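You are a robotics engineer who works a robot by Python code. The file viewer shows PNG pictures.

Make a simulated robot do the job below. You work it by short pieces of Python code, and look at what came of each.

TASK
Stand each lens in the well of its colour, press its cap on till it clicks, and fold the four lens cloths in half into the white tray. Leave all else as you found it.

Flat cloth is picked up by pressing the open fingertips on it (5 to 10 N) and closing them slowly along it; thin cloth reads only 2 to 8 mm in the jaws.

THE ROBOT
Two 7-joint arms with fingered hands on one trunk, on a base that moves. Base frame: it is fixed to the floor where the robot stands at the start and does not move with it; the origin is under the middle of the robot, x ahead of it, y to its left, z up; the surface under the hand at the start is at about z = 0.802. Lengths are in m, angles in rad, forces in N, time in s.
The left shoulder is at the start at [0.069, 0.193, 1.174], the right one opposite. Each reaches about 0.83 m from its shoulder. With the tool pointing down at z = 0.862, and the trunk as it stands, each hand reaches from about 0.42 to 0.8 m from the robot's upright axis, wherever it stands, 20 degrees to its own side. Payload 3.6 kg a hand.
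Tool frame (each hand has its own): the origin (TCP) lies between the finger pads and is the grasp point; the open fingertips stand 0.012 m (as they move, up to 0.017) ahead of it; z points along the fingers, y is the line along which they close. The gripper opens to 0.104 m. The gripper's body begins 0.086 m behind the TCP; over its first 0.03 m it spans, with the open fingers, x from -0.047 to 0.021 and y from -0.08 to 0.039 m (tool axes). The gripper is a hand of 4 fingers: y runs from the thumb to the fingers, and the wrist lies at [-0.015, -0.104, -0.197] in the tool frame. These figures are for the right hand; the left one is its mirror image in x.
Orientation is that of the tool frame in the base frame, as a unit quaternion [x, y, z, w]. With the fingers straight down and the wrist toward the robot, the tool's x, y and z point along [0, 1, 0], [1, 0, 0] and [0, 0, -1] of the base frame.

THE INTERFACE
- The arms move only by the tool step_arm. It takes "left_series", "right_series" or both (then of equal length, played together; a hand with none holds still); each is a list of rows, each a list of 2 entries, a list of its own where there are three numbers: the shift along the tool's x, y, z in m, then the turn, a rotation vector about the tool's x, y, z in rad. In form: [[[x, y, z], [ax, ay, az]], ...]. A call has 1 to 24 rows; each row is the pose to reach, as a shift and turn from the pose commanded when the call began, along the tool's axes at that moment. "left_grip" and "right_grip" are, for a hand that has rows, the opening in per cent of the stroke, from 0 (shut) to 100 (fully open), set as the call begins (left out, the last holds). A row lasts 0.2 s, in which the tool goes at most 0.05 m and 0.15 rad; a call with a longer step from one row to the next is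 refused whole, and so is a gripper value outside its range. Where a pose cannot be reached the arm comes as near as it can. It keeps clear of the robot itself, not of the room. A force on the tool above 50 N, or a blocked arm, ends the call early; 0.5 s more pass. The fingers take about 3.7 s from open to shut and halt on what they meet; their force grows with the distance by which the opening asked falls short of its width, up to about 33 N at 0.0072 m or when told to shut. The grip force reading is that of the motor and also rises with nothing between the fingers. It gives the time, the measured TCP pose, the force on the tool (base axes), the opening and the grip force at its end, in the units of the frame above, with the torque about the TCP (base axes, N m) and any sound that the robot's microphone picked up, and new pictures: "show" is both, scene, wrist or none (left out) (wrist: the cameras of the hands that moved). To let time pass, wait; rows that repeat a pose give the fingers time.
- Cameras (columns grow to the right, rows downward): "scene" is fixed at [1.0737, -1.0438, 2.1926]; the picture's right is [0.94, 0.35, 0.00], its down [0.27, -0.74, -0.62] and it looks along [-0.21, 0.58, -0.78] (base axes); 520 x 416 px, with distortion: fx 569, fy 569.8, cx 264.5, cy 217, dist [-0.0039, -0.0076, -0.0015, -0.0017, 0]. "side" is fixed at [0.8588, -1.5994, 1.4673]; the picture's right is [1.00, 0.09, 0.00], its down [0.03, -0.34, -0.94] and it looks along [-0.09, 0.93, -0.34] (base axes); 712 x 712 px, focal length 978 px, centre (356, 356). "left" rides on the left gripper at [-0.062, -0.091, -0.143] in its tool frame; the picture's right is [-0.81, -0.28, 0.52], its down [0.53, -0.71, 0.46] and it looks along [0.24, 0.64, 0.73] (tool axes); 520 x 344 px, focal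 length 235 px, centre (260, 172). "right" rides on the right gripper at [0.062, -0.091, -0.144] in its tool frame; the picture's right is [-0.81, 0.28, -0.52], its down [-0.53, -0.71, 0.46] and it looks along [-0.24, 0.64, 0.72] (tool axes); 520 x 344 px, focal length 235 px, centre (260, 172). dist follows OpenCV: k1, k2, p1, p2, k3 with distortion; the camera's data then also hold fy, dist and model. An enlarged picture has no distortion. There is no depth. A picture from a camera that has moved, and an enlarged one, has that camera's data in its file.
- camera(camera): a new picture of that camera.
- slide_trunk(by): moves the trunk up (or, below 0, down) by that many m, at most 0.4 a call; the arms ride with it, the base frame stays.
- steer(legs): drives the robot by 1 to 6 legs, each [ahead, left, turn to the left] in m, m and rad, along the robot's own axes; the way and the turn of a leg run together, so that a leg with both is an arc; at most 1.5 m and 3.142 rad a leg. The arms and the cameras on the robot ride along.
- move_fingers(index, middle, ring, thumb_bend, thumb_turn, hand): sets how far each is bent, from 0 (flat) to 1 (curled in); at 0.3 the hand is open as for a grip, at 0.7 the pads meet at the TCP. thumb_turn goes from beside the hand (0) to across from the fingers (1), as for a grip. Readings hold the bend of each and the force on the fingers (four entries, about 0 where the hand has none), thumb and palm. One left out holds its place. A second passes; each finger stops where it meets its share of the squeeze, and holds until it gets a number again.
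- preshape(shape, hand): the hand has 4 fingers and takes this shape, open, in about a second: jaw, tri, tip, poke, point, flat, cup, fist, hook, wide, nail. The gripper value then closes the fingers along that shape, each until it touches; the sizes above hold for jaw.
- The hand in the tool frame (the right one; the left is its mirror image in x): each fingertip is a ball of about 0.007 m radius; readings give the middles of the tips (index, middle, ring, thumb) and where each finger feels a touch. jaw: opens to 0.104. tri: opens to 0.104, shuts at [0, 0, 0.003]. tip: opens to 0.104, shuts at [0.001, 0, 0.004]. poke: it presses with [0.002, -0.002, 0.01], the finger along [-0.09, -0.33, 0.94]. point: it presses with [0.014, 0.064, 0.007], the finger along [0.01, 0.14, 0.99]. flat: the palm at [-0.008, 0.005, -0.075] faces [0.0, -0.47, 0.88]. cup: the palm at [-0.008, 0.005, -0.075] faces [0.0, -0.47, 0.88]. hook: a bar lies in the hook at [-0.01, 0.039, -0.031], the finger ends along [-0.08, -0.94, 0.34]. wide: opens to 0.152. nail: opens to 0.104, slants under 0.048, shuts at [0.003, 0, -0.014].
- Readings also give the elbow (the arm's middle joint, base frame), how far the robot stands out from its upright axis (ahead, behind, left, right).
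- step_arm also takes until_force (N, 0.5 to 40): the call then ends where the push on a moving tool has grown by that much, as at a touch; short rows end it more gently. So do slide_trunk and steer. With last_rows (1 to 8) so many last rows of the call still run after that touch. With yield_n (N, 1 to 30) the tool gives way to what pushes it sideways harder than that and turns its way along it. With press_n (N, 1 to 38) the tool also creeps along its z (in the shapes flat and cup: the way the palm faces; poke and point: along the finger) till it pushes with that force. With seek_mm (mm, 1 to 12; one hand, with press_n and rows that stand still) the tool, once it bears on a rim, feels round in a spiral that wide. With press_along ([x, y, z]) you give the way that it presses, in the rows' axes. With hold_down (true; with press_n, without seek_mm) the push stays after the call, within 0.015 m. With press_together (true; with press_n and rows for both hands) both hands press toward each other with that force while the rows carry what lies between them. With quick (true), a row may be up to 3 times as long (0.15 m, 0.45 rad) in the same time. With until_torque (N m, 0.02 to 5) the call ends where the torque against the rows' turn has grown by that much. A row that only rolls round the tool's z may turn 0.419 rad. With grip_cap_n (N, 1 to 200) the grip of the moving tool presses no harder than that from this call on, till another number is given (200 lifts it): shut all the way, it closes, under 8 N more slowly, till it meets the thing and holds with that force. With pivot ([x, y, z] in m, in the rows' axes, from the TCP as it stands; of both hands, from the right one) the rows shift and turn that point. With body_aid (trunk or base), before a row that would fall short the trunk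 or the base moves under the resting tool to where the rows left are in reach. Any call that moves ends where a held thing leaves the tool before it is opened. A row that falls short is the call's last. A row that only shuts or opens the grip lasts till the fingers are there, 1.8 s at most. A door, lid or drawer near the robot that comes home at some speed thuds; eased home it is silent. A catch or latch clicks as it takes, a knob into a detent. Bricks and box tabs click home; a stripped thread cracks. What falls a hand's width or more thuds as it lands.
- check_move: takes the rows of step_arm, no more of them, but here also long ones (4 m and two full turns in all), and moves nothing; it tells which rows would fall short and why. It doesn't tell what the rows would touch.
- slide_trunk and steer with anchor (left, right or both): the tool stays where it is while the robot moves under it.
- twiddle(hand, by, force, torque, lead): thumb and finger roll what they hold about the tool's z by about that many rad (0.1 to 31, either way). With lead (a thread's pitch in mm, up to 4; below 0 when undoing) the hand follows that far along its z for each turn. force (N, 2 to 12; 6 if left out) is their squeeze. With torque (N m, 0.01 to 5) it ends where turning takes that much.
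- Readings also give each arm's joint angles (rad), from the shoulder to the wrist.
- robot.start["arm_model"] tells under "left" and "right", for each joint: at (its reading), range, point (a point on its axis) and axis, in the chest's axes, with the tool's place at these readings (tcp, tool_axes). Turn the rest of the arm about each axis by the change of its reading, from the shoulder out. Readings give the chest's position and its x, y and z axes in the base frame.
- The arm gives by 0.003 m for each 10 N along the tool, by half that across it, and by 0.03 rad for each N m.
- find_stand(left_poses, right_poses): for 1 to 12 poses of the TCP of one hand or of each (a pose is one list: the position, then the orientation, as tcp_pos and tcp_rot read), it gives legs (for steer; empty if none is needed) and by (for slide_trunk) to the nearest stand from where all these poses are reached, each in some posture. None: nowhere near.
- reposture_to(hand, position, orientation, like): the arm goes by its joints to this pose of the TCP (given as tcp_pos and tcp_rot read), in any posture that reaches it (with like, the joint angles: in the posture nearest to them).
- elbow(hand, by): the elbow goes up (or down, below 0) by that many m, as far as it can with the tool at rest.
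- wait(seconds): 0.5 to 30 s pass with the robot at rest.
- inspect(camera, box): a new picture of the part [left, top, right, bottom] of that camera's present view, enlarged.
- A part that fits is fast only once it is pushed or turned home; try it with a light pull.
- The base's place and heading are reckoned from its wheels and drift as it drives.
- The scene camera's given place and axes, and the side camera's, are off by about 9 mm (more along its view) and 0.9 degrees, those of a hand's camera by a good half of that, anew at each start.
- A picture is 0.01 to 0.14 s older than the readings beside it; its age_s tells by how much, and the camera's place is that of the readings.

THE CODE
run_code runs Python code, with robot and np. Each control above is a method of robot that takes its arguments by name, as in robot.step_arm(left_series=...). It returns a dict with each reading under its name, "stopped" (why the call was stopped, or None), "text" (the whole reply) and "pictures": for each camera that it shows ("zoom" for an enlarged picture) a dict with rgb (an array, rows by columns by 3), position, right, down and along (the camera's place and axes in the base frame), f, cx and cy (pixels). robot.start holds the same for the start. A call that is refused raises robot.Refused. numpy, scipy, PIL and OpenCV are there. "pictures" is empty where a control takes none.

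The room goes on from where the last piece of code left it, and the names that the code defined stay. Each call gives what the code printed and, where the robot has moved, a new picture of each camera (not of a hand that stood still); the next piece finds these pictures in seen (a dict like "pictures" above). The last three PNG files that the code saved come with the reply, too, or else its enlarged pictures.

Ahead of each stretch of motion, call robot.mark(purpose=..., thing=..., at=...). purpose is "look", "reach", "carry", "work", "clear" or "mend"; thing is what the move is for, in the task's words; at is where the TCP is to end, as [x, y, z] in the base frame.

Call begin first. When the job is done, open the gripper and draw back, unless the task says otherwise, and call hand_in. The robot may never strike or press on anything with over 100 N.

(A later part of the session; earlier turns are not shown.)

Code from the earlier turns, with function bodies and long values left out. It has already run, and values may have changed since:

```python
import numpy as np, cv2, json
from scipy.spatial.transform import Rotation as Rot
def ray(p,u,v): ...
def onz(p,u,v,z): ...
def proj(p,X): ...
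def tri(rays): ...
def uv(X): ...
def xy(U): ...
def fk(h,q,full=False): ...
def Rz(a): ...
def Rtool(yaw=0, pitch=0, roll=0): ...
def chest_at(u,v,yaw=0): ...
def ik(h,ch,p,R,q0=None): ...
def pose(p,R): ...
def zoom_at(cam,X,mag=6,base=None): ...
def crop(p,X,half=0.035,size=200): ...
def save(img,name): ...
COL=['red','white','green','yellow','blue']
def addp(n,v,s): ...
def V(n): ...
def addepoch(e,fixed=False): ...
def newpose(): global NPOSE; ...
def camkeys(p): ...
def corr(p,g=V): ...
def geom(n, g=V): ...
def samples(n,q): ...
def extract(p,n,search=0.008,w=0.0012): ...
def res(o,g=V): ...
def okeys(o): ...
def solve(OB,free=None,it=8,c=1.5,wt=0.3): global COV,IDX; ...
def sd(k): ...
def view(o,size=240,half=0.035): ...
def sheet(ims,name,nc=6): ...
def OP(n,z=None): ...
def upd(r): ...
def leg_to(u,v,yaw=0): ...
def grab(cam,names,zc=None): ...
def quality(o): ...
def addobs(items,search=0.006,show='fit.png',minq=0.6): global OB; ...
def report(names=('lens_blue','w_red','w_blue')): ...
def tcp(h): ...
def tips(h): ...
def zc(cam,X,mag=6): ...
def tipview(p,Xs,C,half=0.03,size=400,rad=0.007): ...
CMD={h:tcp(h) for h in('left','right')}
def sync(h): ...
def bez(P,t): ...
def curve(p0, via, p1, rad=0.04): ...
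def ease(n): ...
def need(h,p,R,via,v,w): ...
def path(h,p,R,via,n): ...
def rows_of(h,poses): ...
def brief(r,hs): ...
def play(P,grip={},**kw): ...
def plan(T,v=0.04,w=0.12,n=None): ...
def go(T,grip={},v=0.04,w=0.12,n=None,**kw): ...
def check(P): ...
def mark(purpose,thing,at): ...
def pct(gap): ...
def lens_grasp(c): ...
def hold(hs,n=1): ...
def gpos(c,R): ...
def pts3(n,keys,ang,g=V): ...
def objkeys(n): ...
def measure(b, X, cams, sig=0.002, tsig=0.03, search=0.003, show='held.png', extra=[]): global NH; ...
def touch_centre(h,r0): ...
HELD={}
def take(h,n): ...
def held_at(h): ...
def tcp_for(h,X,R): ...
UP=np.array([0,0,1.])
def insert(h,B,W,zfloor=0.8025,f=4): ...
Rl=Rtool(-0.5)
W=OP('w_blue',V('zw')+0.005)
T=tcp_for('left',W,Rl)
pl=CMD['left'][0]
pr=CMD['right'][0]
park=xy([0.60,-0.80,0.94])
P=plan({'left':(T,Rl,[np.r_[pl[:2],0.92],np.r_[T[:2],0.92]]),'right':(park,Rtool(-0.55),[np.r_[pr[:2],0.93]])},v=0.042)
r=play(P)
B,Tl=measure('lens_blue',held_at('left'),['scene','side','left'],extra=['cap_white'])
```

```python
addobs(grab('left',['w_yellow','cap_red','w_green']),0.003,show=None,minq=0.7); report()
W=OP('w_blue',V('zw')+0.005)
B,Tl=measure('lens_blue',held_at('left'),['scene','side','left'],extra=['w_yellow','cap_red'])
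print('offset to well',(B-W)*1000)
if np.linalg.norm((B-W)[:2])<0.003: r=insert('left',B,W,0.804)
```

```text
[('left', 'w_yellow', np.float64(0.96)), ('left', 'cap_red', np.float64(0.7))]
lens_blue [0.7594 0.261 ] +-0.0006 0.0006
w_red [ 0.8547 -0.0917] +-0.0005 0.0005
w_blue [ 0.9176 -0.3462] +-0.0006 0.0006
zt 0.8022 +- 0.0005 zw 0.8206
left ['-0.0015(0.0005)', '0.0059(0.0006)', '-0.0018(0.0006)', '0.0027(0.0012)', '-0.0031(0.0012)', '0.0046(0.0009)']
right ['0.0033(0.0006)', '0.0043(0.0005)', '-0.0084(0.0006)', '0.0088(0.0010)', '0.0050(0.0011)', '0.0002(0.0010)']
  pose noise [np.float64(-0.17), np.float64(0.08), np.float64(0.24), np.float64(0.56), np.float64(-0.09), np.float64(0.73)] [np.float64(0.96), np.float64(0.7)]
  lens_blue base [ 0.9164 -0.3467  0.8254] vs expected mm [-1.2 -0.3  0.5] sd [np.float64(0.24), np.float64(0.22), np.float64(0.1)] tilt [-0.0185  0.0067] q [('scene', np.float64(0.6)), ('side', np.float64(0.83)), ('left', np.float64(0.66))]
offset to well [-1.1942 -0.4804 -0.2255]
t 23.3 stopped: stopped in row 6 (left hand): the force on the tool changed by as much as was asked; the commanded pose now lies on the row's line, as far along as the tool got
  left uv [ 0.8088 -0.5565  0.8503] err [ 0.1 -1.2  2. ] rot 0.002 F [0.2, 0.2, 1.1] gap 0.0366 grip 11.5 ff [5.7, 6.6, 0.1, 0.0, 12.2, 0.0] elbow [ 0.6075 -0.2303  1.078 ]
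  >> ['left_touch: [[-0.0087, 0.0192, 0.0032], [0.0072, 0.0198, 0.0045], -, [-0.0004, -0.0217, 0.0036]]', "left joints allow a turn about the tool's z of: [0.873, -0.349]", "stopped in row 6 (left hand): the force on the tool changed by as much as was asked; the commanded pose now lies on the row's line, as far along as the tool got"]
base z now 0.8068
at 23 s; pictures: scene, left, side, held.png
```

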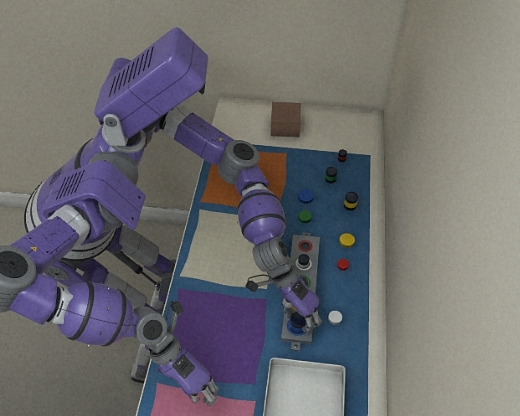

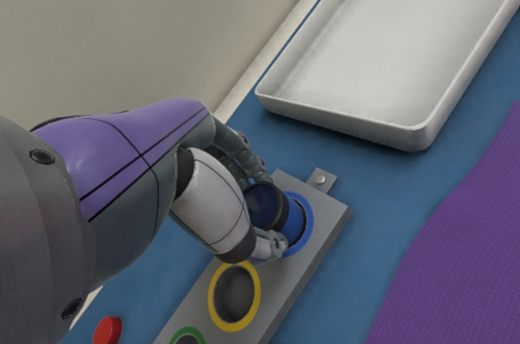

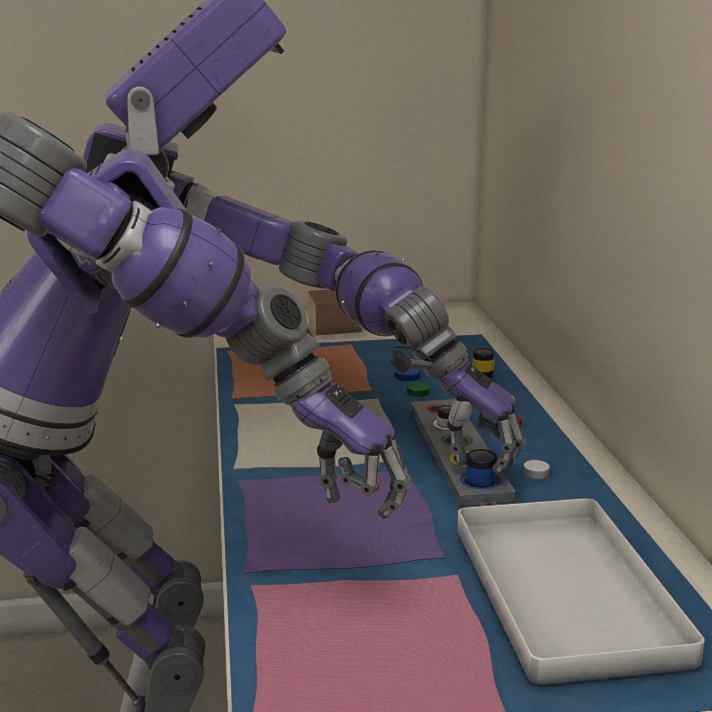

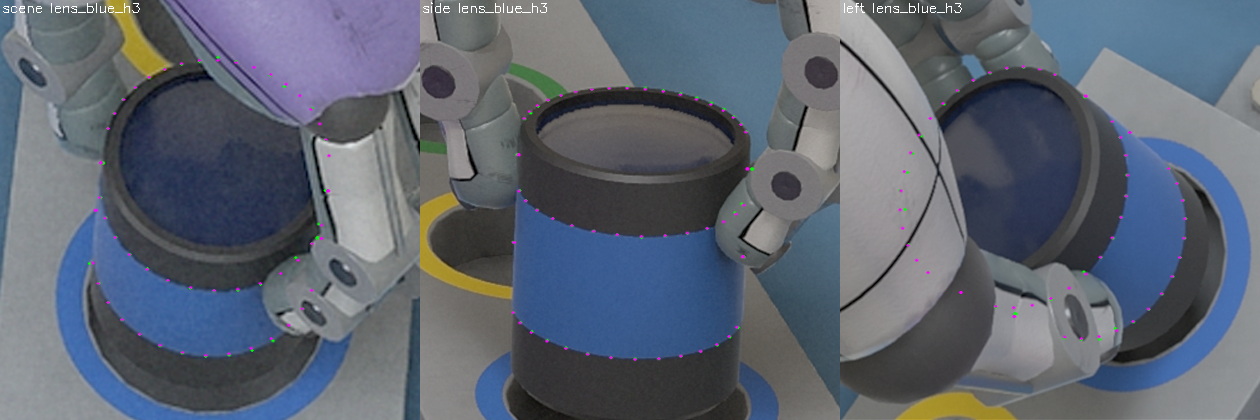

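```python
CMD['left']=(CMD['left'][0]-np.array([0.0001,-0.0012,0]),Rl)
def play(P,grip={},**kw):
    a={h+'_series':rows_of(h,P[h]) for h in P}; a.update({h+'_grip':float(g) for h,g in grip.items()}); a.update(kw)
    old=dict(CMD); r=upd(robot.step_arm(**a))
    for h in P:
        CMD[h]=P[h][-1]; m=np.array(r[h+'_tcp_pos'])
        if r['stopped']:
            L=[old[h]]+list(P[h]); c=[(np.linalg.norm(a[0]*(1-t)+b[0]*t-m),i,t) for i,(a,b) in enumerate(zip(L[:-1],L[1:])) for t in np.linspace(0,1,101)]
            _,i,t=min(c); a_,b_=L[i],L[i+1]
            CMD[h]=(a_[0]*(1-t)+b_[0]*t,a_[1]@Rot.from_rotvec(Rot.from_matrix(a_[1].T@b_[1]).as_rotvec()*t).as_matrix())
        if 'press_n' in kw:
            z=CMD[h][1][:,2] if 'press_along' not in kw else old[h][1]@np.array(kw['press_along']); CMD[h]=(CMD[h][0]+z*((m-CMD[h][0])@z),CMD[h][1])
    brief(r,P)
    for h in P:
        if np.linalg.norm(np.array(r[h+'_tcp_pos'])-CMD[h][0])>0.008: print('  resync',h); sync(h)
    return r
def arc(h,T,z): 
    p=CMD[h][0]; return [np.r_[p[:2],max(z,p[2])],np.r_[T[:2],max(z,T[2])]]
def fetch_lens(h,c,yg,yp,prev,gap0,extra):
    mark('clear',prev,CMD[h][0]+UP*0.05)
    play(hold([h]),{h:pct(gap0)})
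    Rg=Rtool(yg); G=gpos(c,Rg); mark('reach',c+' lens',G)
    r=go({h:(G,Rg,arc(h,G,0.905))},{h:pct(2*V(f'lens_{c}.r')+0.024)},v=0.042)
    assert not r['stopped'] and np.linalg.norm(tcp(h)[0]-G)<0.004
    r=play(hold([h]),{h:0},grip_cap_n=12); take(h,'lens_'+c)
    Rp=Rtool(yp); W=OP('w_'+c,V('zw')+0.005); T=tcp_for(h,W,Rp); mark('carry',c+' lens',tcp_for(h,OP('w_'+c,0.807),Rp))
    r=go({h:(T,Rp,arc(h,T,0.875+HELD[h][2]))},v=0.04)
    B,Tl=measure('lens_'+c,held_at(h),['scene','side',h],extra=extra); print('offset to well',(B-W)*1000)
    return B,W
B,W=fetch_lens('left','yellow',0.0,-0.4,'blue lens',0.06,['w_green'])
```

```text
t 24.7 stopped: None
  left uv [ 0.8086 -0.5555  0.8503] err [-0.3 -0.2  0. ] rot 0.002 F [0.2, 0.0, 0.2] gap 0.0597 grip 0.1 ff [0.0, 0.0, 0.0, 0.0, 0.0, 0.0] elbow [ 0.608  -0.2284  1.078 ]
  >> ['left_mean force: [0.22, -0.12, 0.39]', 'right_mean force: [0.07, -0.14, 0.08]', "left joints allow a turn about the tool's z of: [0.873, -0.349]"]
t 28.5 stopped: None
  left uv [ 0.935  -0.1099  0.842 ] err [ 0.3  0.1 -0.2] rot 0.003 F [0.4, 0.0, -0.1] gap 0.062 grip 0.1 ff [0.1, 0.0, 0.0, 0.0, 0.0, 0.0] elbow [0.5783 0.0396 1.088 ]
  >> ["left joints allow a turn about the tool's z of: [1.047, -1.396]"]
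t 30.4 stopped: None
  left uv [ 0.9351 -0.1101  0.8418] err [ 0.4 -0.1 -0.4] rot 0.003 F [0.5, 0.2, -0.2] gap 0.034 grip 12.4 ff [5.9, 4.9, 0.1, 0.0, 10.9, 0.1] elbow [0.5793 0.0393 1.088 ]
  >> ['left_mean force: [0.44, 0.12, -0.25]', 'left_touch: [[-0.0069, 0.0196, 0.0043], [0.0065, 0.0175, 0.0036], -, [0.0001, -0.0197, 0.0026]]', 'right_mean force: [-0.13, -0.12, 0.1]', "left joints allow a turn about the tool's z of: [1.047, -1.396]"]
left in hand [0.0003 0.0004 0.0396] touch [-0.0031  0.      0.02  ]
t 34.0 stopped: None
  left uv [ 0.8076 -0.4864  0.8648] err [ 0.2 -0.1 -0.4] rot 0.004 F [0.1, 0.1, -0.8] gap 0.033 grip 12.1 ff [6.7, 5.9, 0.0, 0.0, 11.4, 0.0] elbow [ 0.6255 -0.1575  1.082 ]
  >> ['left_touch: [[-0.007, 0.0192, 0.0043], [0.0062, 0.0187, 0.0042], -, [0.0004, -0.0207, 0.0035]]', "left joints allow a turn about the tool's z of: [1.396, -0.873]"]
  pose noise [np.float64(0.14), np.float64(0.41), np.float64(0.35), np.float64(0.5), np.float64(-0.25), np.float64(0.08)] [np.float64(0.85)]
  lens_yellow base [ 0.9001 -0.2783  0.825 ] vs expected mm [-0.8  0.1 -0.2] sd [np.float64(0.27), np.float64(0.24), np.float64(0.11)] tilt [0.014  0.0119] q [('scene', np.float64(0.72)), ('side', np.float64(0.74)), ('left', np.float64(0.64))]
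offset to well [-0.7124 -0.0293 -0.6237]
at 34 s; pictures: scene, left, side, held.png
```

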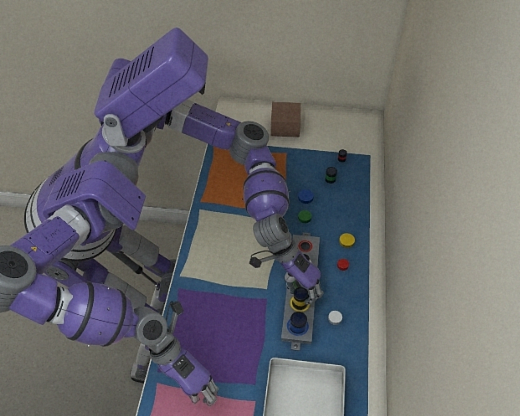

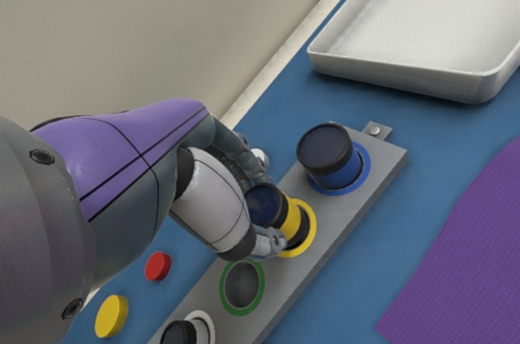

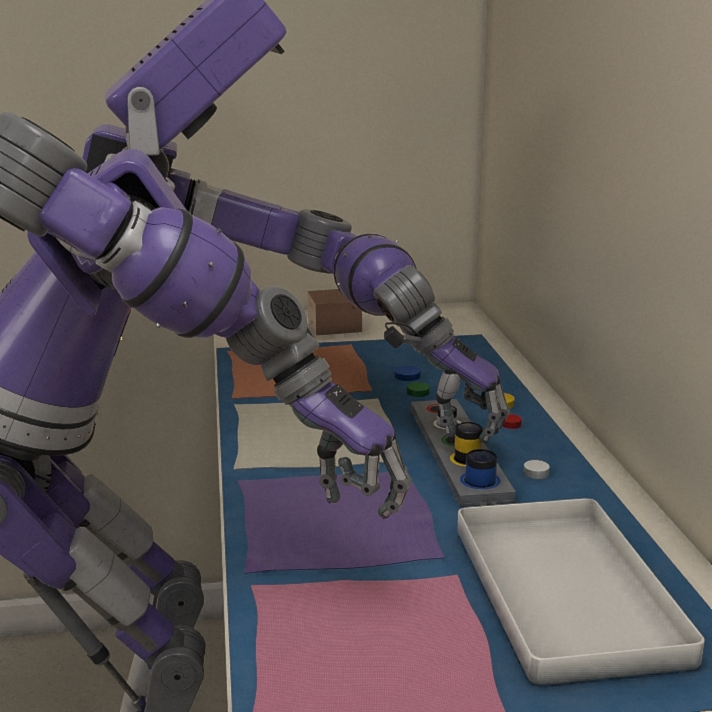

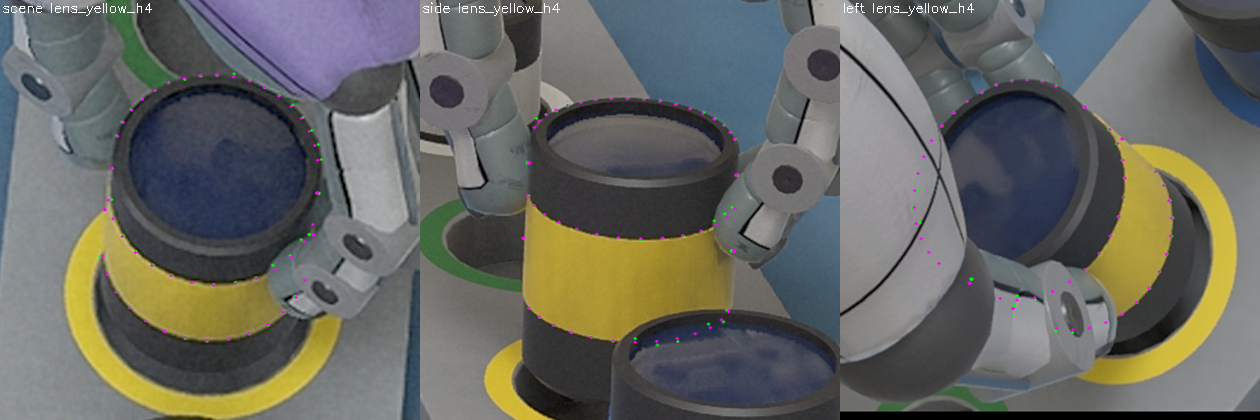

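```python
def seated(h,B,W):
    z0=tcp(h)[0][2]; insert(h,B,W,0.804); z=B[2]+tcp(h)[0][2]-z0; assert z<0.809,z
seated('left',B,W)
B,W=fetch_lens('left','green',0.1,-0.3,'yellow lens',0.056,['cap_red'])
```

```text
t 36.0 stopped: stopped in row 6 (left hand): the force on the tool changed by as much as was asked; the commanded pose now lies on the row's line, as far along as the tool got
  left uv [ 0.8079 -0.487   0.8472] err [-0.  -0.6 -0. ] rot 0.004 F [-0.2, 0.2, 0.6] gap 0.033 grip 11.9 ff [6.9, 6.3, 0.1, 0.0, 11.6, 0.0] elbow [ 0.6219 -0.1597  1.072 ]
  >> ['left_touch: [[-0.0071, 0.0185, 0.004], [0.006, 0.0178, 0.0039], -, [0.0, -0.0204, 0.0029]]', "left joints allow a turn about the tool's z of: [1.396, -0.873]", "stopped in row 6 (left hand): the force on the tool changed by as much as was asked; the commanded pose now lies on the row's line, as far along as the tool got"]
base z now 0.8074
t 37.4 stopped: None
  left uv [ 0.808  -0.487   0.8467] err [ 0.1 -0.6 -0.5] rot 0.005 F [0.2, 0.2, -0.3] gap 0.0551 grip 0.1 ff [0.1, 0.0, 0.0, 0.0, 0.1, 0.0] elbow [ 0.6219 -0.1597  1.072 ]
  >> ['left_mean force: [0.15, 0.24, 0.25]', 'right_mean force: [-0.14, -0.12, 0.03]', "left joints allow a turn about the tool's z of: [1.396, -0.873]"]
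t 41.2 stopped: None
  left uv [ 0.8683 -0.0065  0.8382] err [ 0.5 -0.  -0. ] rot 0.005 F [0.1, 0.2, 0.2] gap 0.0587 grip 0.1 ff [0.1, 0.0, 0.0, 0.0, 0.0, 0.1] elbow [0.5082 0.1187 1.099 ]
  >> ["left joints allow a turn about the tool's z of: [1.396, -1.92]"]
t 43.1 stopped: None
  left uv [ 0.8682 -0.0067  0.838 ] err [ 0.5 -0.2 -0.2] rot 0.005 F [0.3, 0.2, -0.2] gap 0.03 grip 12.0 ff [5.2, 5.4, 0.0, 0.0, 10.6, 0.0] elbow [0.5082 0.1187 1.099 ]
  >> ['left_mean force: [0.22, 0.09, 0.04]', 'left_touch: [[-0.0058, 0.0164, 0.0039], [0.0072, 0.0159, 0.0026], -, [0.0005, -0.0182, 0.003]]', 'right_mean force: [0.14, -0.26, 0.1]', "left joints allow a turn about the tool's z of: [1.396, -1.92]"]
left in hand [0.0003 0.0003 0.0358] touch [ 0.0001 -0.0004  0.0178]
t 46.7 stopped: None
  left uv [ 0.8076 -0.4205  0.8614] err [ 0.2 -0.3 -0. ] rot 0.004 F [0.0, 0.0, -1.0] gap 0.0284 grip 12.0 ff [5.6, 6.2, 0.0, 0.0, 10.7, 0.0] elbow [ 0.6241 -0.1005  1.076 ]
  >> ['left_touch: [[-0.0066, 0.0155, 0.0045], [0.0061, 0.016, 0.0045], -, [-0.0013, -0.0178, 0.0031]]', "left joints allow a turn about the tool's z of: [1.745, -1.396]"]
  pose noise [np.float64(-0.47), np.float64(0.62), np.float64(0.08), np.float64(0.54), np.float64(0.31), np.float64(0.77)] [np.float64(0.08)]
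  lens_green base [ 0.8842 -0.2145  0.8254] vs expected mm [-0.9 -0.2 -0.2] sd [np.float64(0.3), np.float64(0.27), np.float64(0.12)] tilt [-0.0041 -0.0006] q [('scene', np.float64(0.72)), ('side', np.float64(0.9)), ('left', np.float64(0.24))]
offset to well [-0.699  -0.3095 -0.2224]
at 47 s; pictures: scene, left, side, held.png
```

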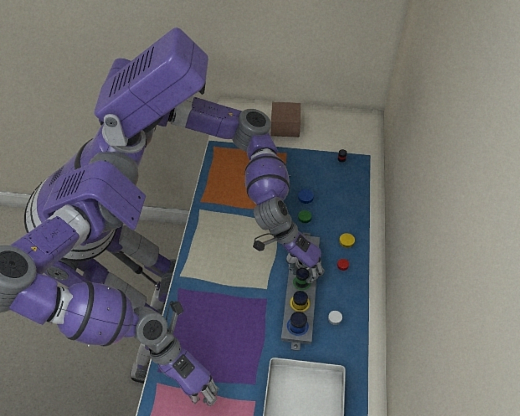

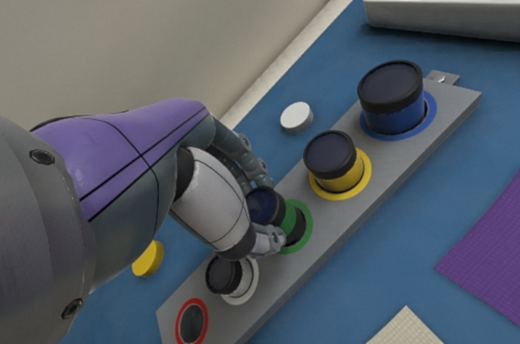

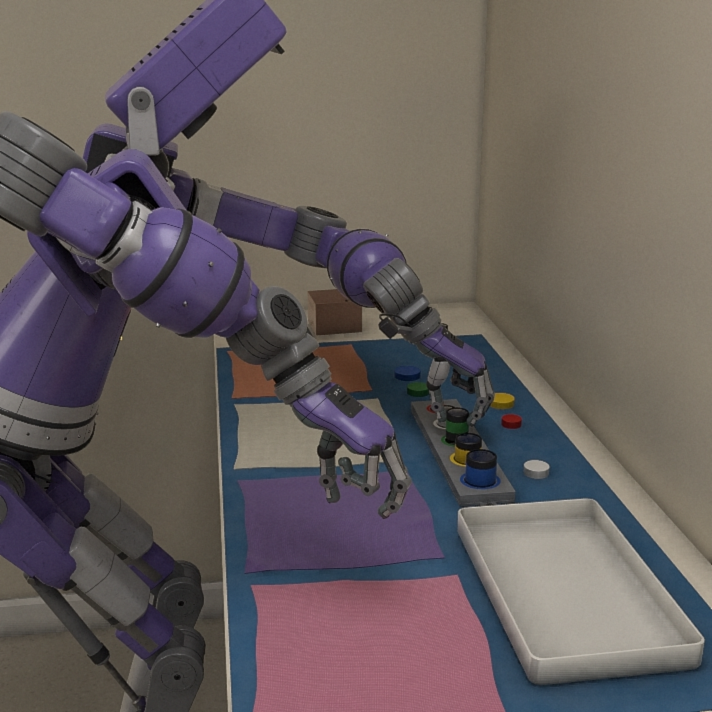

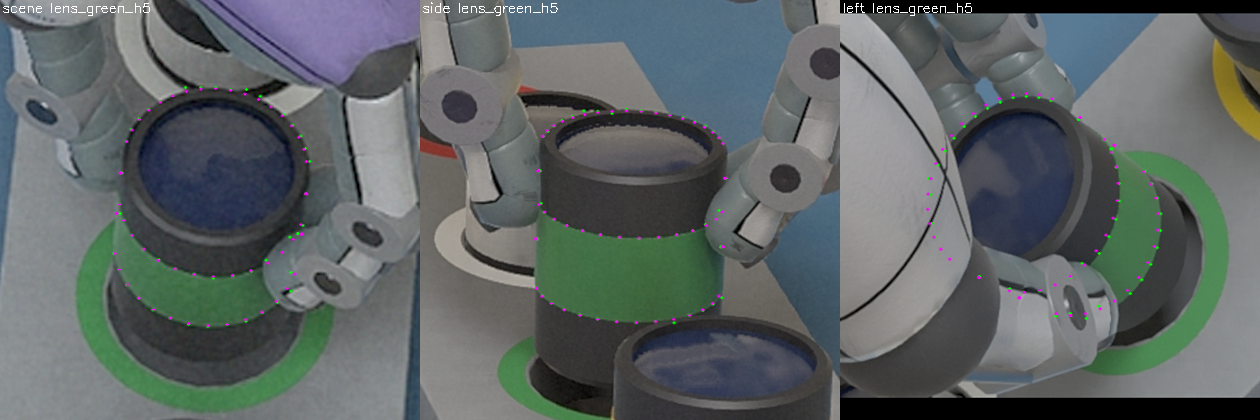

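```python
seated('left',B,W)
def lens_grasp(c): return OP('lens_'+c,V('zt')+V(f'lens_{c}.h')-0.006)
B,W=fetch_lens('left','red',0.25,-0.15,'green lens',0.052,[])
```

```text
t 48.7 stopped: stopped in row 6 (left hand): the force on the tool changed by as much as was asked; the commanded pose now lies on the row's line, as far along as the tool got
  left uv [ 0.808  -0.4208  0.8432] err [ 0.  -0.8 -0. ] rot 0.004 F [0.1, -0.3, 0.7] gap 0.0284 grip 12.1 ff [6.0, 6.2, 0.1, 0.1, 11.0, 0.0] elbow [ 0.6214 -0.1029  1.066 ]
  >> ['left_touch: [[-0.0065, 0.016, 0.0033], [0.006, 0.0162, 0.0039], -, [-0.0006, -0.0184, 0.0031]]', "left joints allow a turn about the tool's z of: [1.745, -1.396]", "stopped in row 6 (left hand): the force on the tool changed by as much as was asked; the commanded pose now lies on the row's line, as far along as the tool got"]
base z now 0.8072
t 50.2 stopped: None
  left uv [ 0.8081 -0.4206  0.8428] err [ 0.  -0.6 -0.4] rot 0.003 F [-0.1, -0.4, -0.3] gap 0.0512 grip 0.2 ff [0.0, 0.0, 0.0, 0.1, 0.0, 0.0] elbow [ 0.6205 -0.1027  1.066 ]
  >> ['left_mean force: [-0.03, -0.26, 0.31]', 'right_mean force: [-0.27, -0.12, 0.1]', "left joints allow a turn about the tool's z of: [1.745, -1.396]"]
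t 54.2 stopped: None
  left uv [0.9018 0.0893 0.8315] err [ 0.7 -0.1 -0.3] rot 0.006 F [0.0, 0.4, 0.2] gap 0.0512 grip 0.0 ff [0.0, 0.1, 0.0, 0.0, 0.0, 0.0] elbow [0.5177 0.1112 1.098 ]
  >> ["left joints allow a turn about the tool's z of: [0.873, -1.396]"]
t 56.3 stopped: None
  left uv [0.9018 0.0891 0.8316] err [ 0.8 -0.3 -0.2] rot 0.008 F [0.3, 0.4, 0.2] gap 0.0188 grip 9.3 ff [3.8, 5.0, 0.1, 0.1, 8.6, 0.1] elbow [0.5177 0.1112 1.098 ]
  >> ['left_mean force: [0.32, 0.3, 0.37]', 'left_touch: [[-0.0074, 0.0109, 0.0037], [0.0062, 0.0112, 0.0039], -, [0.0004, -0.0157, 0.0028]]', 'right_mean force: [0.09, -0.28, 0.24]', "left joints allow a turn about the tool's z of: [0.873, -1.396]"]
left in hand [0.0007 0.0002 0.0294] touch [-0.0003 -0.0015  0.0142]
t 60.0 stopped: None
  left uv [ 0.8075 -0.2951  0.8546] err [ 0.1 -0.6 -0.4] rot 0.006 F [0.4, -0.1, -0.3] gap 0.0185 grip 11.8 ff [5.6, 7.7, 0.0, 0.0, 12.2, 0.1] elbow [0.5937 0.0018 1.07  ]
  >> ['left_touch: [[-0.0069, 0.011, 0.0034], [0.0063, 0.0107, 0.0042], -, [-0.0003, -0.0149, 0.0032]]', "left joints allow a turn about the tool's z of: [2.443, -2.269]"]
  lens_red base [ 0.8541 -0.0939  0.8254] vs expected mm [-0.8 -1.4  0.2] sd [np.float64(0.31), np.float64(0.28), np.float64(0.11)] tilt [-0.0233 -0.017 ] q [('scene', np.float64(0.83)), ('side', np.float64(0.78)), ('left', np.float64(0.33))]
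offset to well [-0.6583 -2.1709 -0.2031]
at 60 s; pictures: scene, left, side, held.png
```

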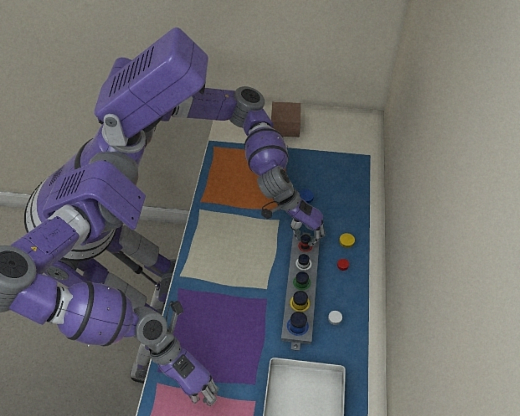

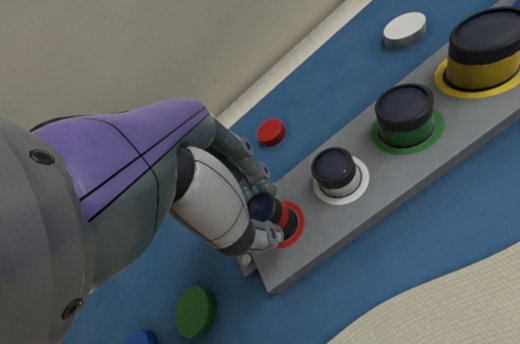

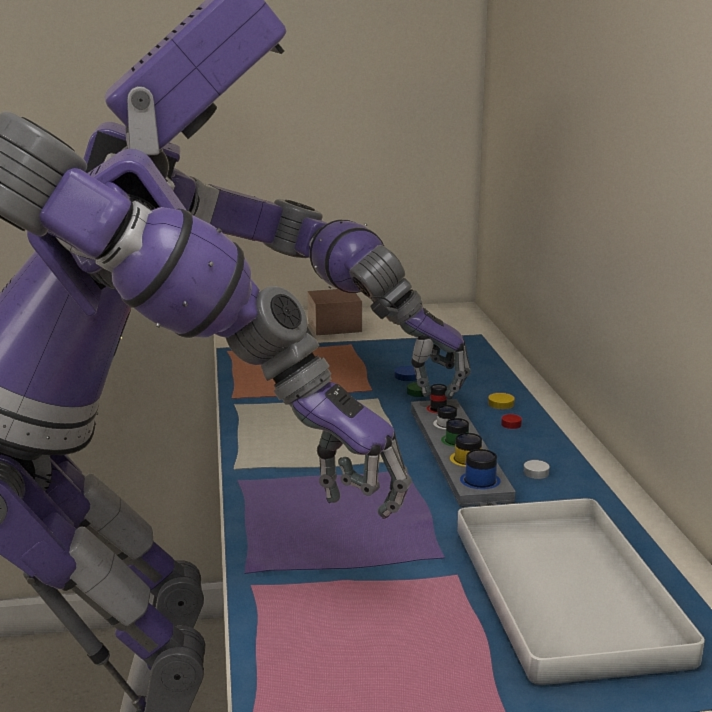

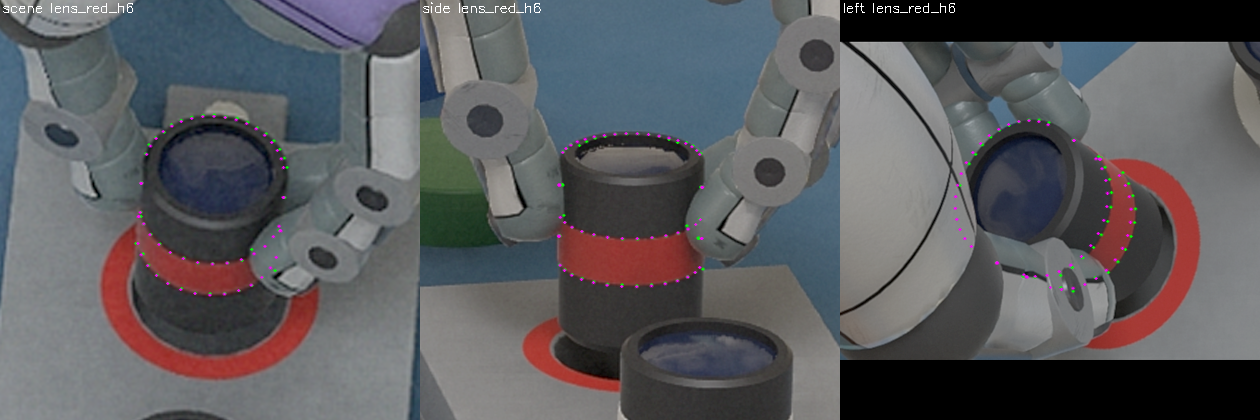

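```python
B,Tl=measure('lens_red',held_at('left'),['scene','side','left'],extra=['cap_red','cap_white','cap_green']); print((B-W)*1000)
def insert(h,B,W,zfloor=0.8025,f=4):
    p,R=CMD[h]; d=np.r_[(W-B)[:2],0]; dz=B[2]-zfloor
    P=[(p+d-UP*dz*s,R) for s in (0.08,0.25,0.43,0.62,0.81,1)]
    z0=tcp(h)[0][2]; r=play({h:P},until_force=f); print('base z now %.4f'%(B[2]+tcp(h)[0][2]-z0)); return r
seated('left',B,W)
```

```text
pose noise [np.float64(0.2), np.float64(0.52), np.float64(0.37), np.float64(0.42), np.float64(-0.74), np.float64(1.48)] [np.float64(1.0), np.float64(1.0), np.float64(0.9)]
  lens_red base [ 0.854  -0.0936  0.8255] vs expected mm [-0.8 -1.1  0.3] sd [np.float64(0.3), np.float64(0.26), np.float64(0.11)] tilt [-0.0168 -0.0142] q [('scene', np.float64(0.88)), ('side', np.float64(0.76)), ('left', np.float64(0.69))]
[-0.6612 -1.8868 -0.163 ]
t 62.0 stopped: stopped in row 6 (left hand): the force on the tool changed by as much as was asked; the commanded pose now lies on the row's line, as far along as the tool got
  left uv [ 0.8087 -0.2937  0.8366] err [ 0.2 -0.8  0. ] rot 0.006 F [-0.2, 0.1, 0.7] gap 0.0185 grip 12.4 ff [5.9, 7.6, 0.0, 0.0, 12.2, 0.1] elbow [0.5915 0.0013 1.064 ]
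  >> ['left_touch: [[-0.0067, 0.0105, 0.0036], [0.0053, 0.0111, 0.0036], -, [0.0002, -0.0151, 0.0034]]', "left joints allow a turn about the tool's z of: [2.269, -2.269]", "stopped in row 6 (left hand): the force on the tool changed by as much as was asked; the commanded pose now lies on the row's line, as far along as the tool got"]
base z now 0.8075
at 62 s; pictures: scene, left, side, held.png
```

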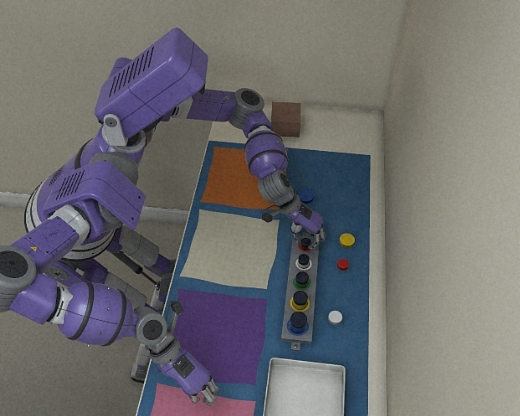

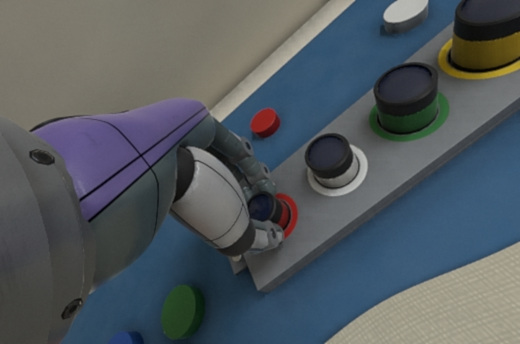

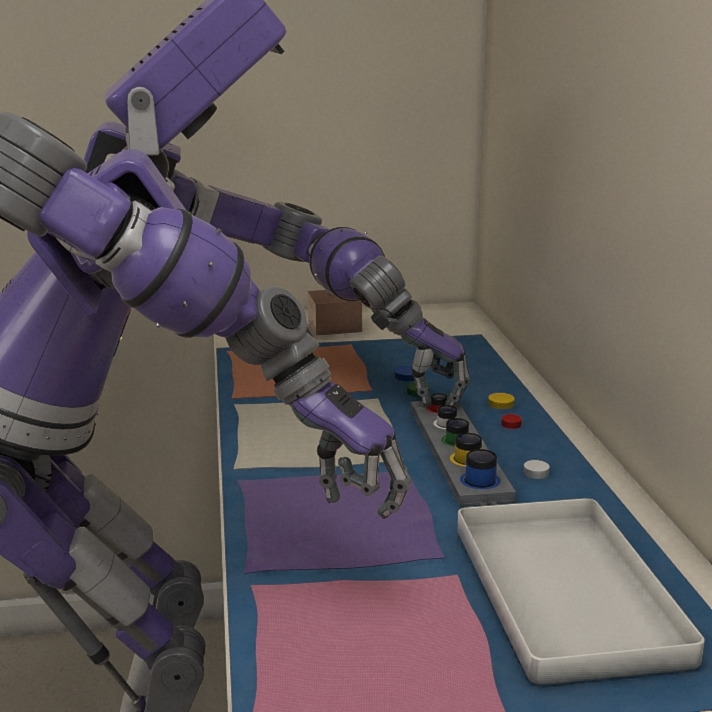

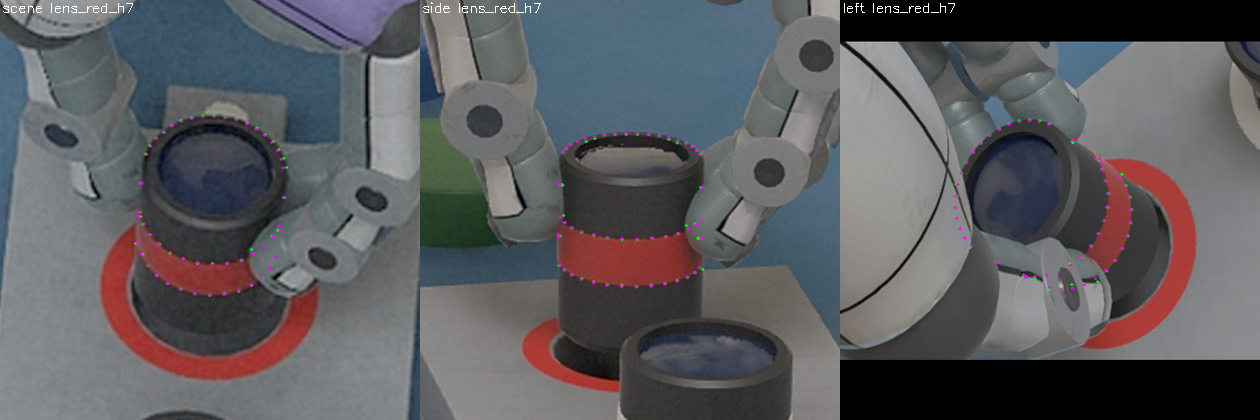

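```python
h='left'
mark('clear','red lens',CMD[h][0]+UP*0.05); play(hold([h]),{h:pct(0.044)})
def cap_grasp(c,R): return OP('cap_'+c,V('zt')+0.0127)
Rg=Rtool(-0.1); G=cap_grasp('green',Rg); mark('reach','green cap',G)
r=go({h:(G,Rg,arc(h,G,0.885))},{h:pct(2*V('cap_green.r')+0.022)},v=0.03)
print(tips(h))
LB={}
for c in COL:
    LB[c]=measure('lens_'+c,OP('w_'+c,0.8068),['scene','side','left'],tsig=0.003,sig=0.001,extra=['cap_red','cap_yellow'],show='l_%s.png'%c,search=0.0015)[0]
```

```text
t 63.5 stopped: None
  left uv [ 0.8087 -0.2931  0.8357] err [ 0.1 -0.3 -0.9] rot 0.004 F [-0.3, 0.0, -0.1] gap 0.0432 grip 0.1 ff [0.0, 0.1, 0.1, 0.0, 0.0, 0.0] elbow [0.5923 0.0001 1.064 ]
  >> ['left_mean force: [-0.22, 0.14, 0.22]', 'right_mean force: [0.14, -0.01, 0.18]', "left joints allow a turn about the tool's z of: [2.269, -2.269]"]
t 66.0 stopped: None
  left uv [ 0.7979 -0.1752  0.8142] err [ 0.2 -0.3 -0.7] rot 0.001 F [-0.7, 0.0, 0.0] gap 0.0637 grip 0.1 ff [0.0, 0.3, 0.1, 0.1, 0.1, 0.1] elbow [0.5348 0.0843 1.069 ]
  >> ["left joints allow a turn about the tool's z of: [3.316, -2.443]"]
[[0.856  0.0186 0.8101]
 [0.8533 0.0344 0.8101]
 [0.8064 0.0453 0.8706]
 [0.7769 0.0155 0.8114]]
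  pose noise [np.float64(0.29), np.float64(0.88), np.float64(0.22), np.float64(0.37), np.float64(-0.39), np.float64(0.98)] [np.float64(0.94), np.float64(1.0)]
  lens_red base [ 0.8544 -0.0915  0.807 ] vs expected mm [-0.3  0.2  0.2] sd [np.float64(0.11), np.float64(0.11), np.float64(0.09)] tilt [-0.0006 -0.0006] q [('scene', np.float64(0.88)), ('side', np.float64(0.71)), ('left', np.float64(0.67))]
  pose noise [np.float64(0.28), np.float64(0.88), np.float64(0.22), np.float64(0.37), np.float64(-0.4), np.float64(0.98)] [np.float64(0.94), np.float64(1.0)]
  lens_white base [ 0.8688 -0.1523  0.8071] vs expected mm [-0.8 -0.3  0.3] sd [np.float64(0.12), np.float64(0.12), np.float64(0.08)] tilt [-0.0002 -0.0001] q [('scene', np.float64(0.93)), ('side', np.float64(0.67)), ('left', np.float64(0.64))]
  pose noise [np.float64(0.28), np.float64(0.88), np.float64(0.22), np.float64(0.36), np.float64(-0.39), np.float64(0.98)] [np.float64(0.94), np.float64(1.0)]
  lens_green base [ 0.8849 -0.2145  0.8071] vs expected mm [-0.1 -0.3  0.3] sd [np.float64(0.13), np.float64(0.24), np.float64(0.17)] tilt [ 0.0003 -0.0004] q [('scene', np.float64(0.91)), ('side', np.float64(0.71))]
  pose noise [np.float64(0.29), np.float64(0.88), np.float64(0.22), np.float64(0.36), np.float64(-0.39), np.float64(0.98)] [np.float64(0.94), np.float64(1.0)]
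  lens_yellow base [ 0.901  -0.2789  0.8071] vs expected mm [ 0.2 -0.6  0.3] sd [np.float64(0.14), np.float64(0.23), np.float64(0.17)] tilt [ 0.0006 -0.0005] q [('scene', np.float64(0.9)), ('side', np.float64(0.6))]
  pose noise [np.float64(0.28), np.float64(0.88), np.float64(0.22), np.float64(0.38), np.float64(-0.39), np.float64(0.97)] [np.float64(0.94), np.float64(1.0)]
  lens_blue base [ 0.9182 -0.345   0.8071] vs expected mm [0.6 1.2 0.3] sd [np.float64(0.13), np.float64(0.22), np.float64(0.16)] tilt [-0.0002 -0.0004] q [('scene', np.float64(0.93)), ('side', np.float64(0.88))]
at 66 s; pictures: scene, left, side, l_green.png, l_yellow.png, l_blue.png
```

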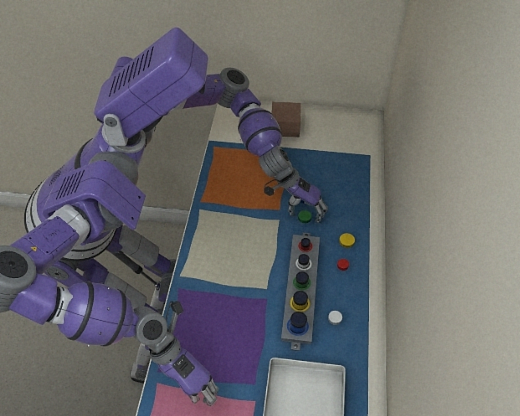

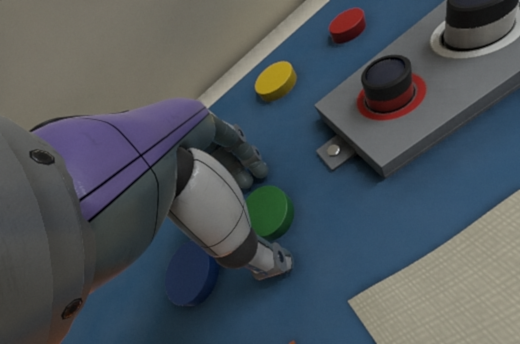

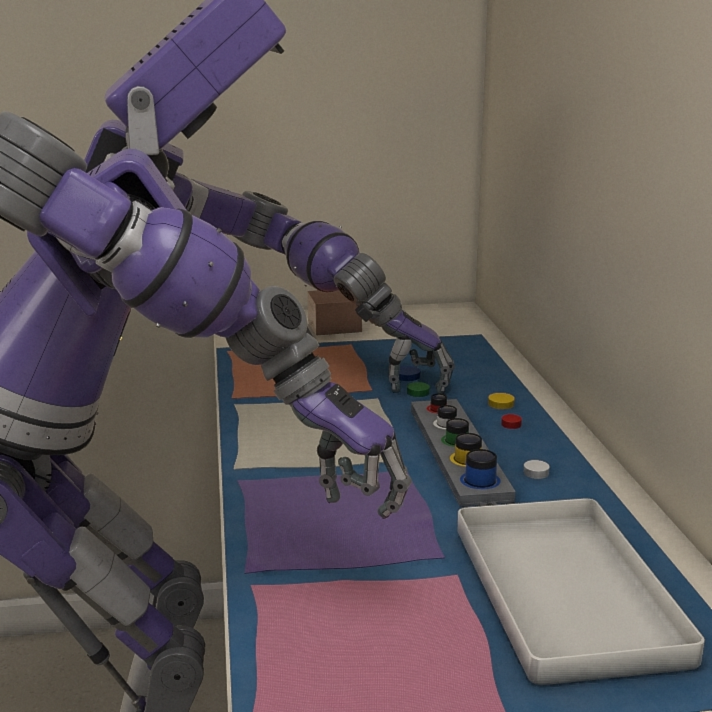

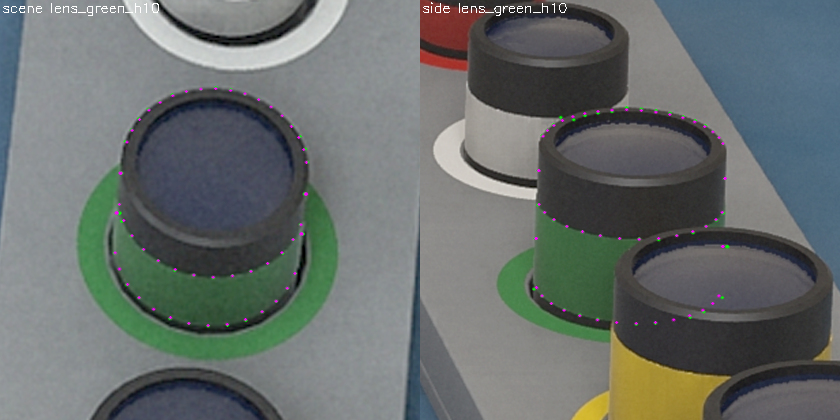

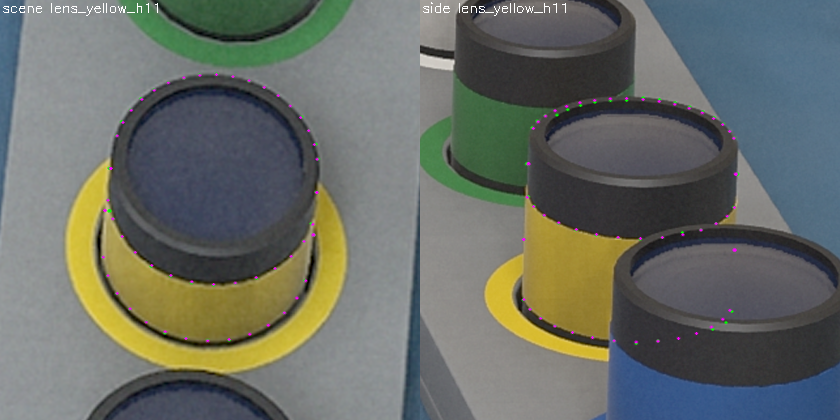

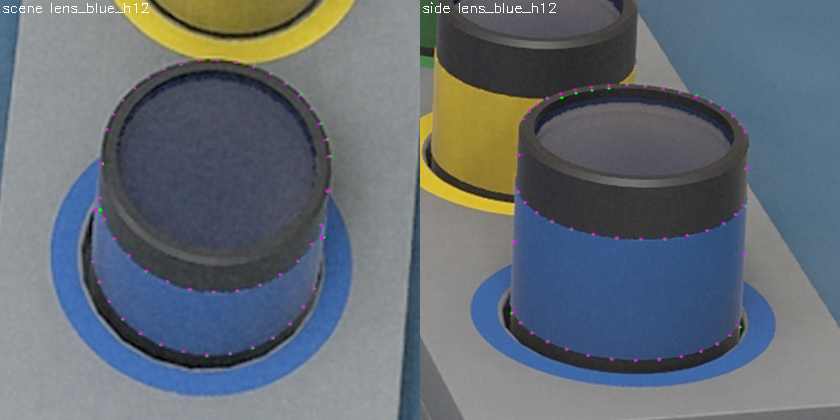

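```python
def ltop(c): return LB[c]+UP*V(f'lens_{c}.h')
def cap_over(h,c,yp,extra,gc=18):
    r=play(hold([h]),{h:0},grip_cap_n=gc); take(h,'cap_'+c); HELD[h][:2]+=[-0.0003,-0.0008]
    Rp=Rtool(yp); W=ltop(c)+UP*0.004; T=tcp_for(h,W,Rp); mark('carry',c+' cap',T-UP*0.014)
    r=go({h:(T,Rp,arc(h,T,0.898))},v=0.035)
    B,Tl=measure('cap_'+c,held_at(h),['scene','side',h],extra=extra); print('offset to lens',(B-W)*1000)
    return B,W,Tl
B,W,Tl=cap_over('left','green',-0.3,['cap_white','cap_yellow'])
```

```text
t 68.1 stopped: None
  left uv [ 0.798  -0.1752  0.8142] err [ 0.3 -0.3 -0.7] rot 0.001 F [-0.4, 0.3, -0.1] gap 0.0314 grip 18.2 ff [9.2, 9.2, 0.1, 0.1, 17.7, 0.0] elbow [0.5348 0.0843 1.069 ]
  >> ['left_mean force: [-0.55, 0.19, 0.22]', 'left_touch: [[-0.0067, 0.0177, 0.0045], [0.0076, 0.0174, 0.0043], -, [-0.0009, -0.0221, 0.0029]]', 'right_mean force: [-0.01, -0.14, 0.33]', "left joints allow a turn about the tool's z of: [3.316, -2.443]"]
left in hand [ 0.0004 -0.0002  0.012 ] touch [ 0.     -0.0016  0.0205]
t 71.2 stopped: None
  left uv [ 0.8081 -0.4209  0.8665] err [-0.5 -0.4 -0.1] rot 0.007 F [-0.4, 0.0, 0.0] gap 0.0304 grip 17.9 ff [9.2, 9.5, 0.1, 0.1, 17.7, 0.0] elbow [ 0.6251 -0.1007  1.077 ]
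  >> ['left_touch: [[-0.0067, 0.0185, 0.0041], [0.0071, 0.0161, 0.0045], -, [0.0, -0.0223, 0.0035]]', "left joints allow a turn about the tool's z of: [1.745, -1.396]"]
  pose noise [np.float64(0.15), np.float64(0.47), np.float64(0.5), np.float64(0.01), np.float64(-0.6), np.float64(1.21)] [np.float64(1.0), np.float64(0.82)]
  cap_green base [ 0.8839 -0.2142  0.8545] vs expected mm [-0.4  0.6  0. ] sd [np.float64(0.1), np.float64(0.12), np.float64(0.11)] tilt [0.0124 0.0192] q [('scene', np.float64(0.78)), ('side', np.float64(0.86)), ('left', np.float64(0.64))]
offset to lens [-0.9734  0.245  -0.1293]
at 71 s; pictures: scene, left, side, held.png
```

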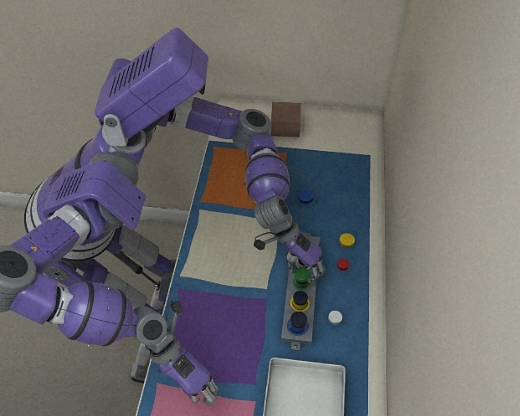

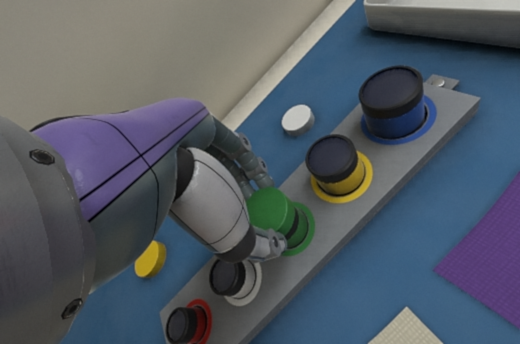

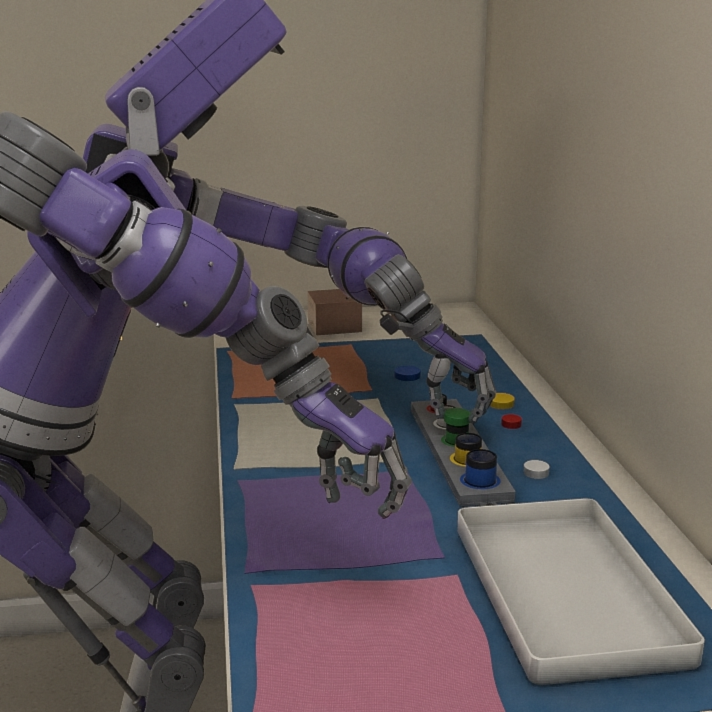

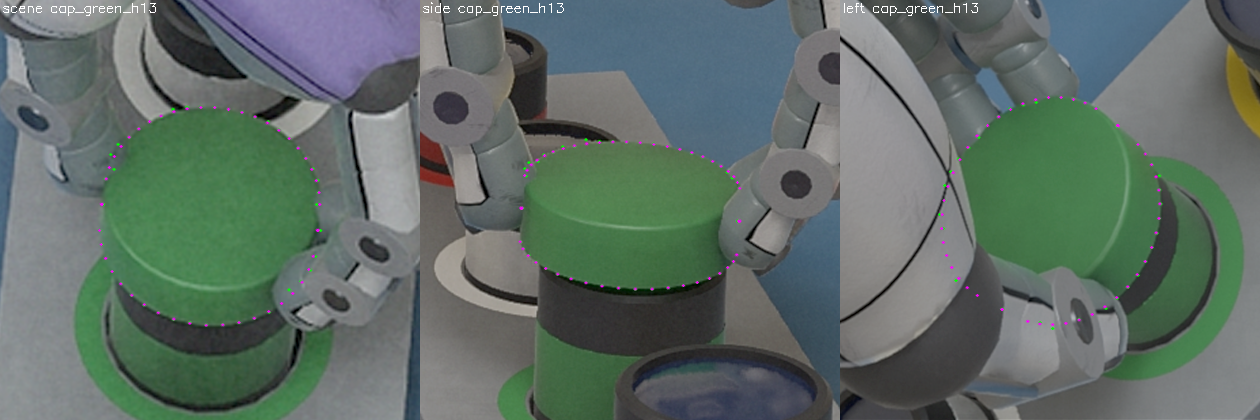

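```python
def cap_down(h,B,W,Tl,depth=0.018,f=8,n=7):
    p,R=CMD[h]; Rc=Rot.from_rotvec([-Tl[0],-Tl[1],0]).as_matrix(); pm=tcp(h)[0]
    p1=p+(Rc@(pm-B)-(pm-B))+np.r_[(W-B)[:2],0]
    P=[(p1-UP*d,Rc@R) for d in np.linspace(0.001,depth,n)]
    r=play({h:P},until_force=f); print('cap rim below lens top by %.1f mm'%(1000*(W[2]-0.004-(B[2]+tcp(h)[0][2]-pm[2])))); return r
mark('work','green cap',CMD['left'][0]-UP*0.014)
r=cap_down('left',B,W,Tl)
B2,Tl2=measure('cap_green',B+[0.001,0,tcp('left')[0][2]-0.8665],['scene','side','left'],extra=['cap_white','cap_yellow']); print((B2-ltop('green'))*1000)
```

```text
t 73.3 stopped: stopped in row 7 (left hand): the force on the tool changed by as much as was asked; the commanded pose now lies on the row's line, as far along as the tool got
  left uv [ 0.8096 -0.4218  0.8552] err [ 0.5 -0.8  0. ] rot 0.003 F [0.3, -0.3, 1.8] gap 0.0304 grip 18.0 ff [9.8, 9.2, 0.0, 0.1, 17.9, 0.1] elbow [ 0.6214 -0.0988  1.067 ]
  >> ['left_touch: [[-0.0063, 0.0168, 0.0042], [0.0076, 0.0173, 0.0029], -, [0.0002, -0.0214, 0.0026]]', "left joints allow a turn about the tool's z of: [1.745, -1.396]", "stopped in row 7 (left hand): the force on the tool changed by as much as was asked; the commanded pose now lies on the row's line, as far along as the tool got"]
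cap rim below lens top by 7.4 mm
  pose noise [np.float64(0.12), np.float64(0.35), np.float64(0.48), np.float64(0.01), np.float64(-0.52), np.float64(0.97)] [np.float64(1.0), np.float64(0.64)]
  cap_green base [ 0.8856 -0.2146  0.8445] vs expected mm [ 0.7 -0.3  1.3] sd [np.float64(0.1), np.float64(0.12), np.float64(0.11)] tilt [0.012  0.0024] q [('scene', np.float64(0.82)), ('side', np.float64(0.9)), ('left', np.float64(0.68))]
[ 0.7192 -0.071  -6.1362]
at 73 s; pictures: scene, left, side, held.png
```

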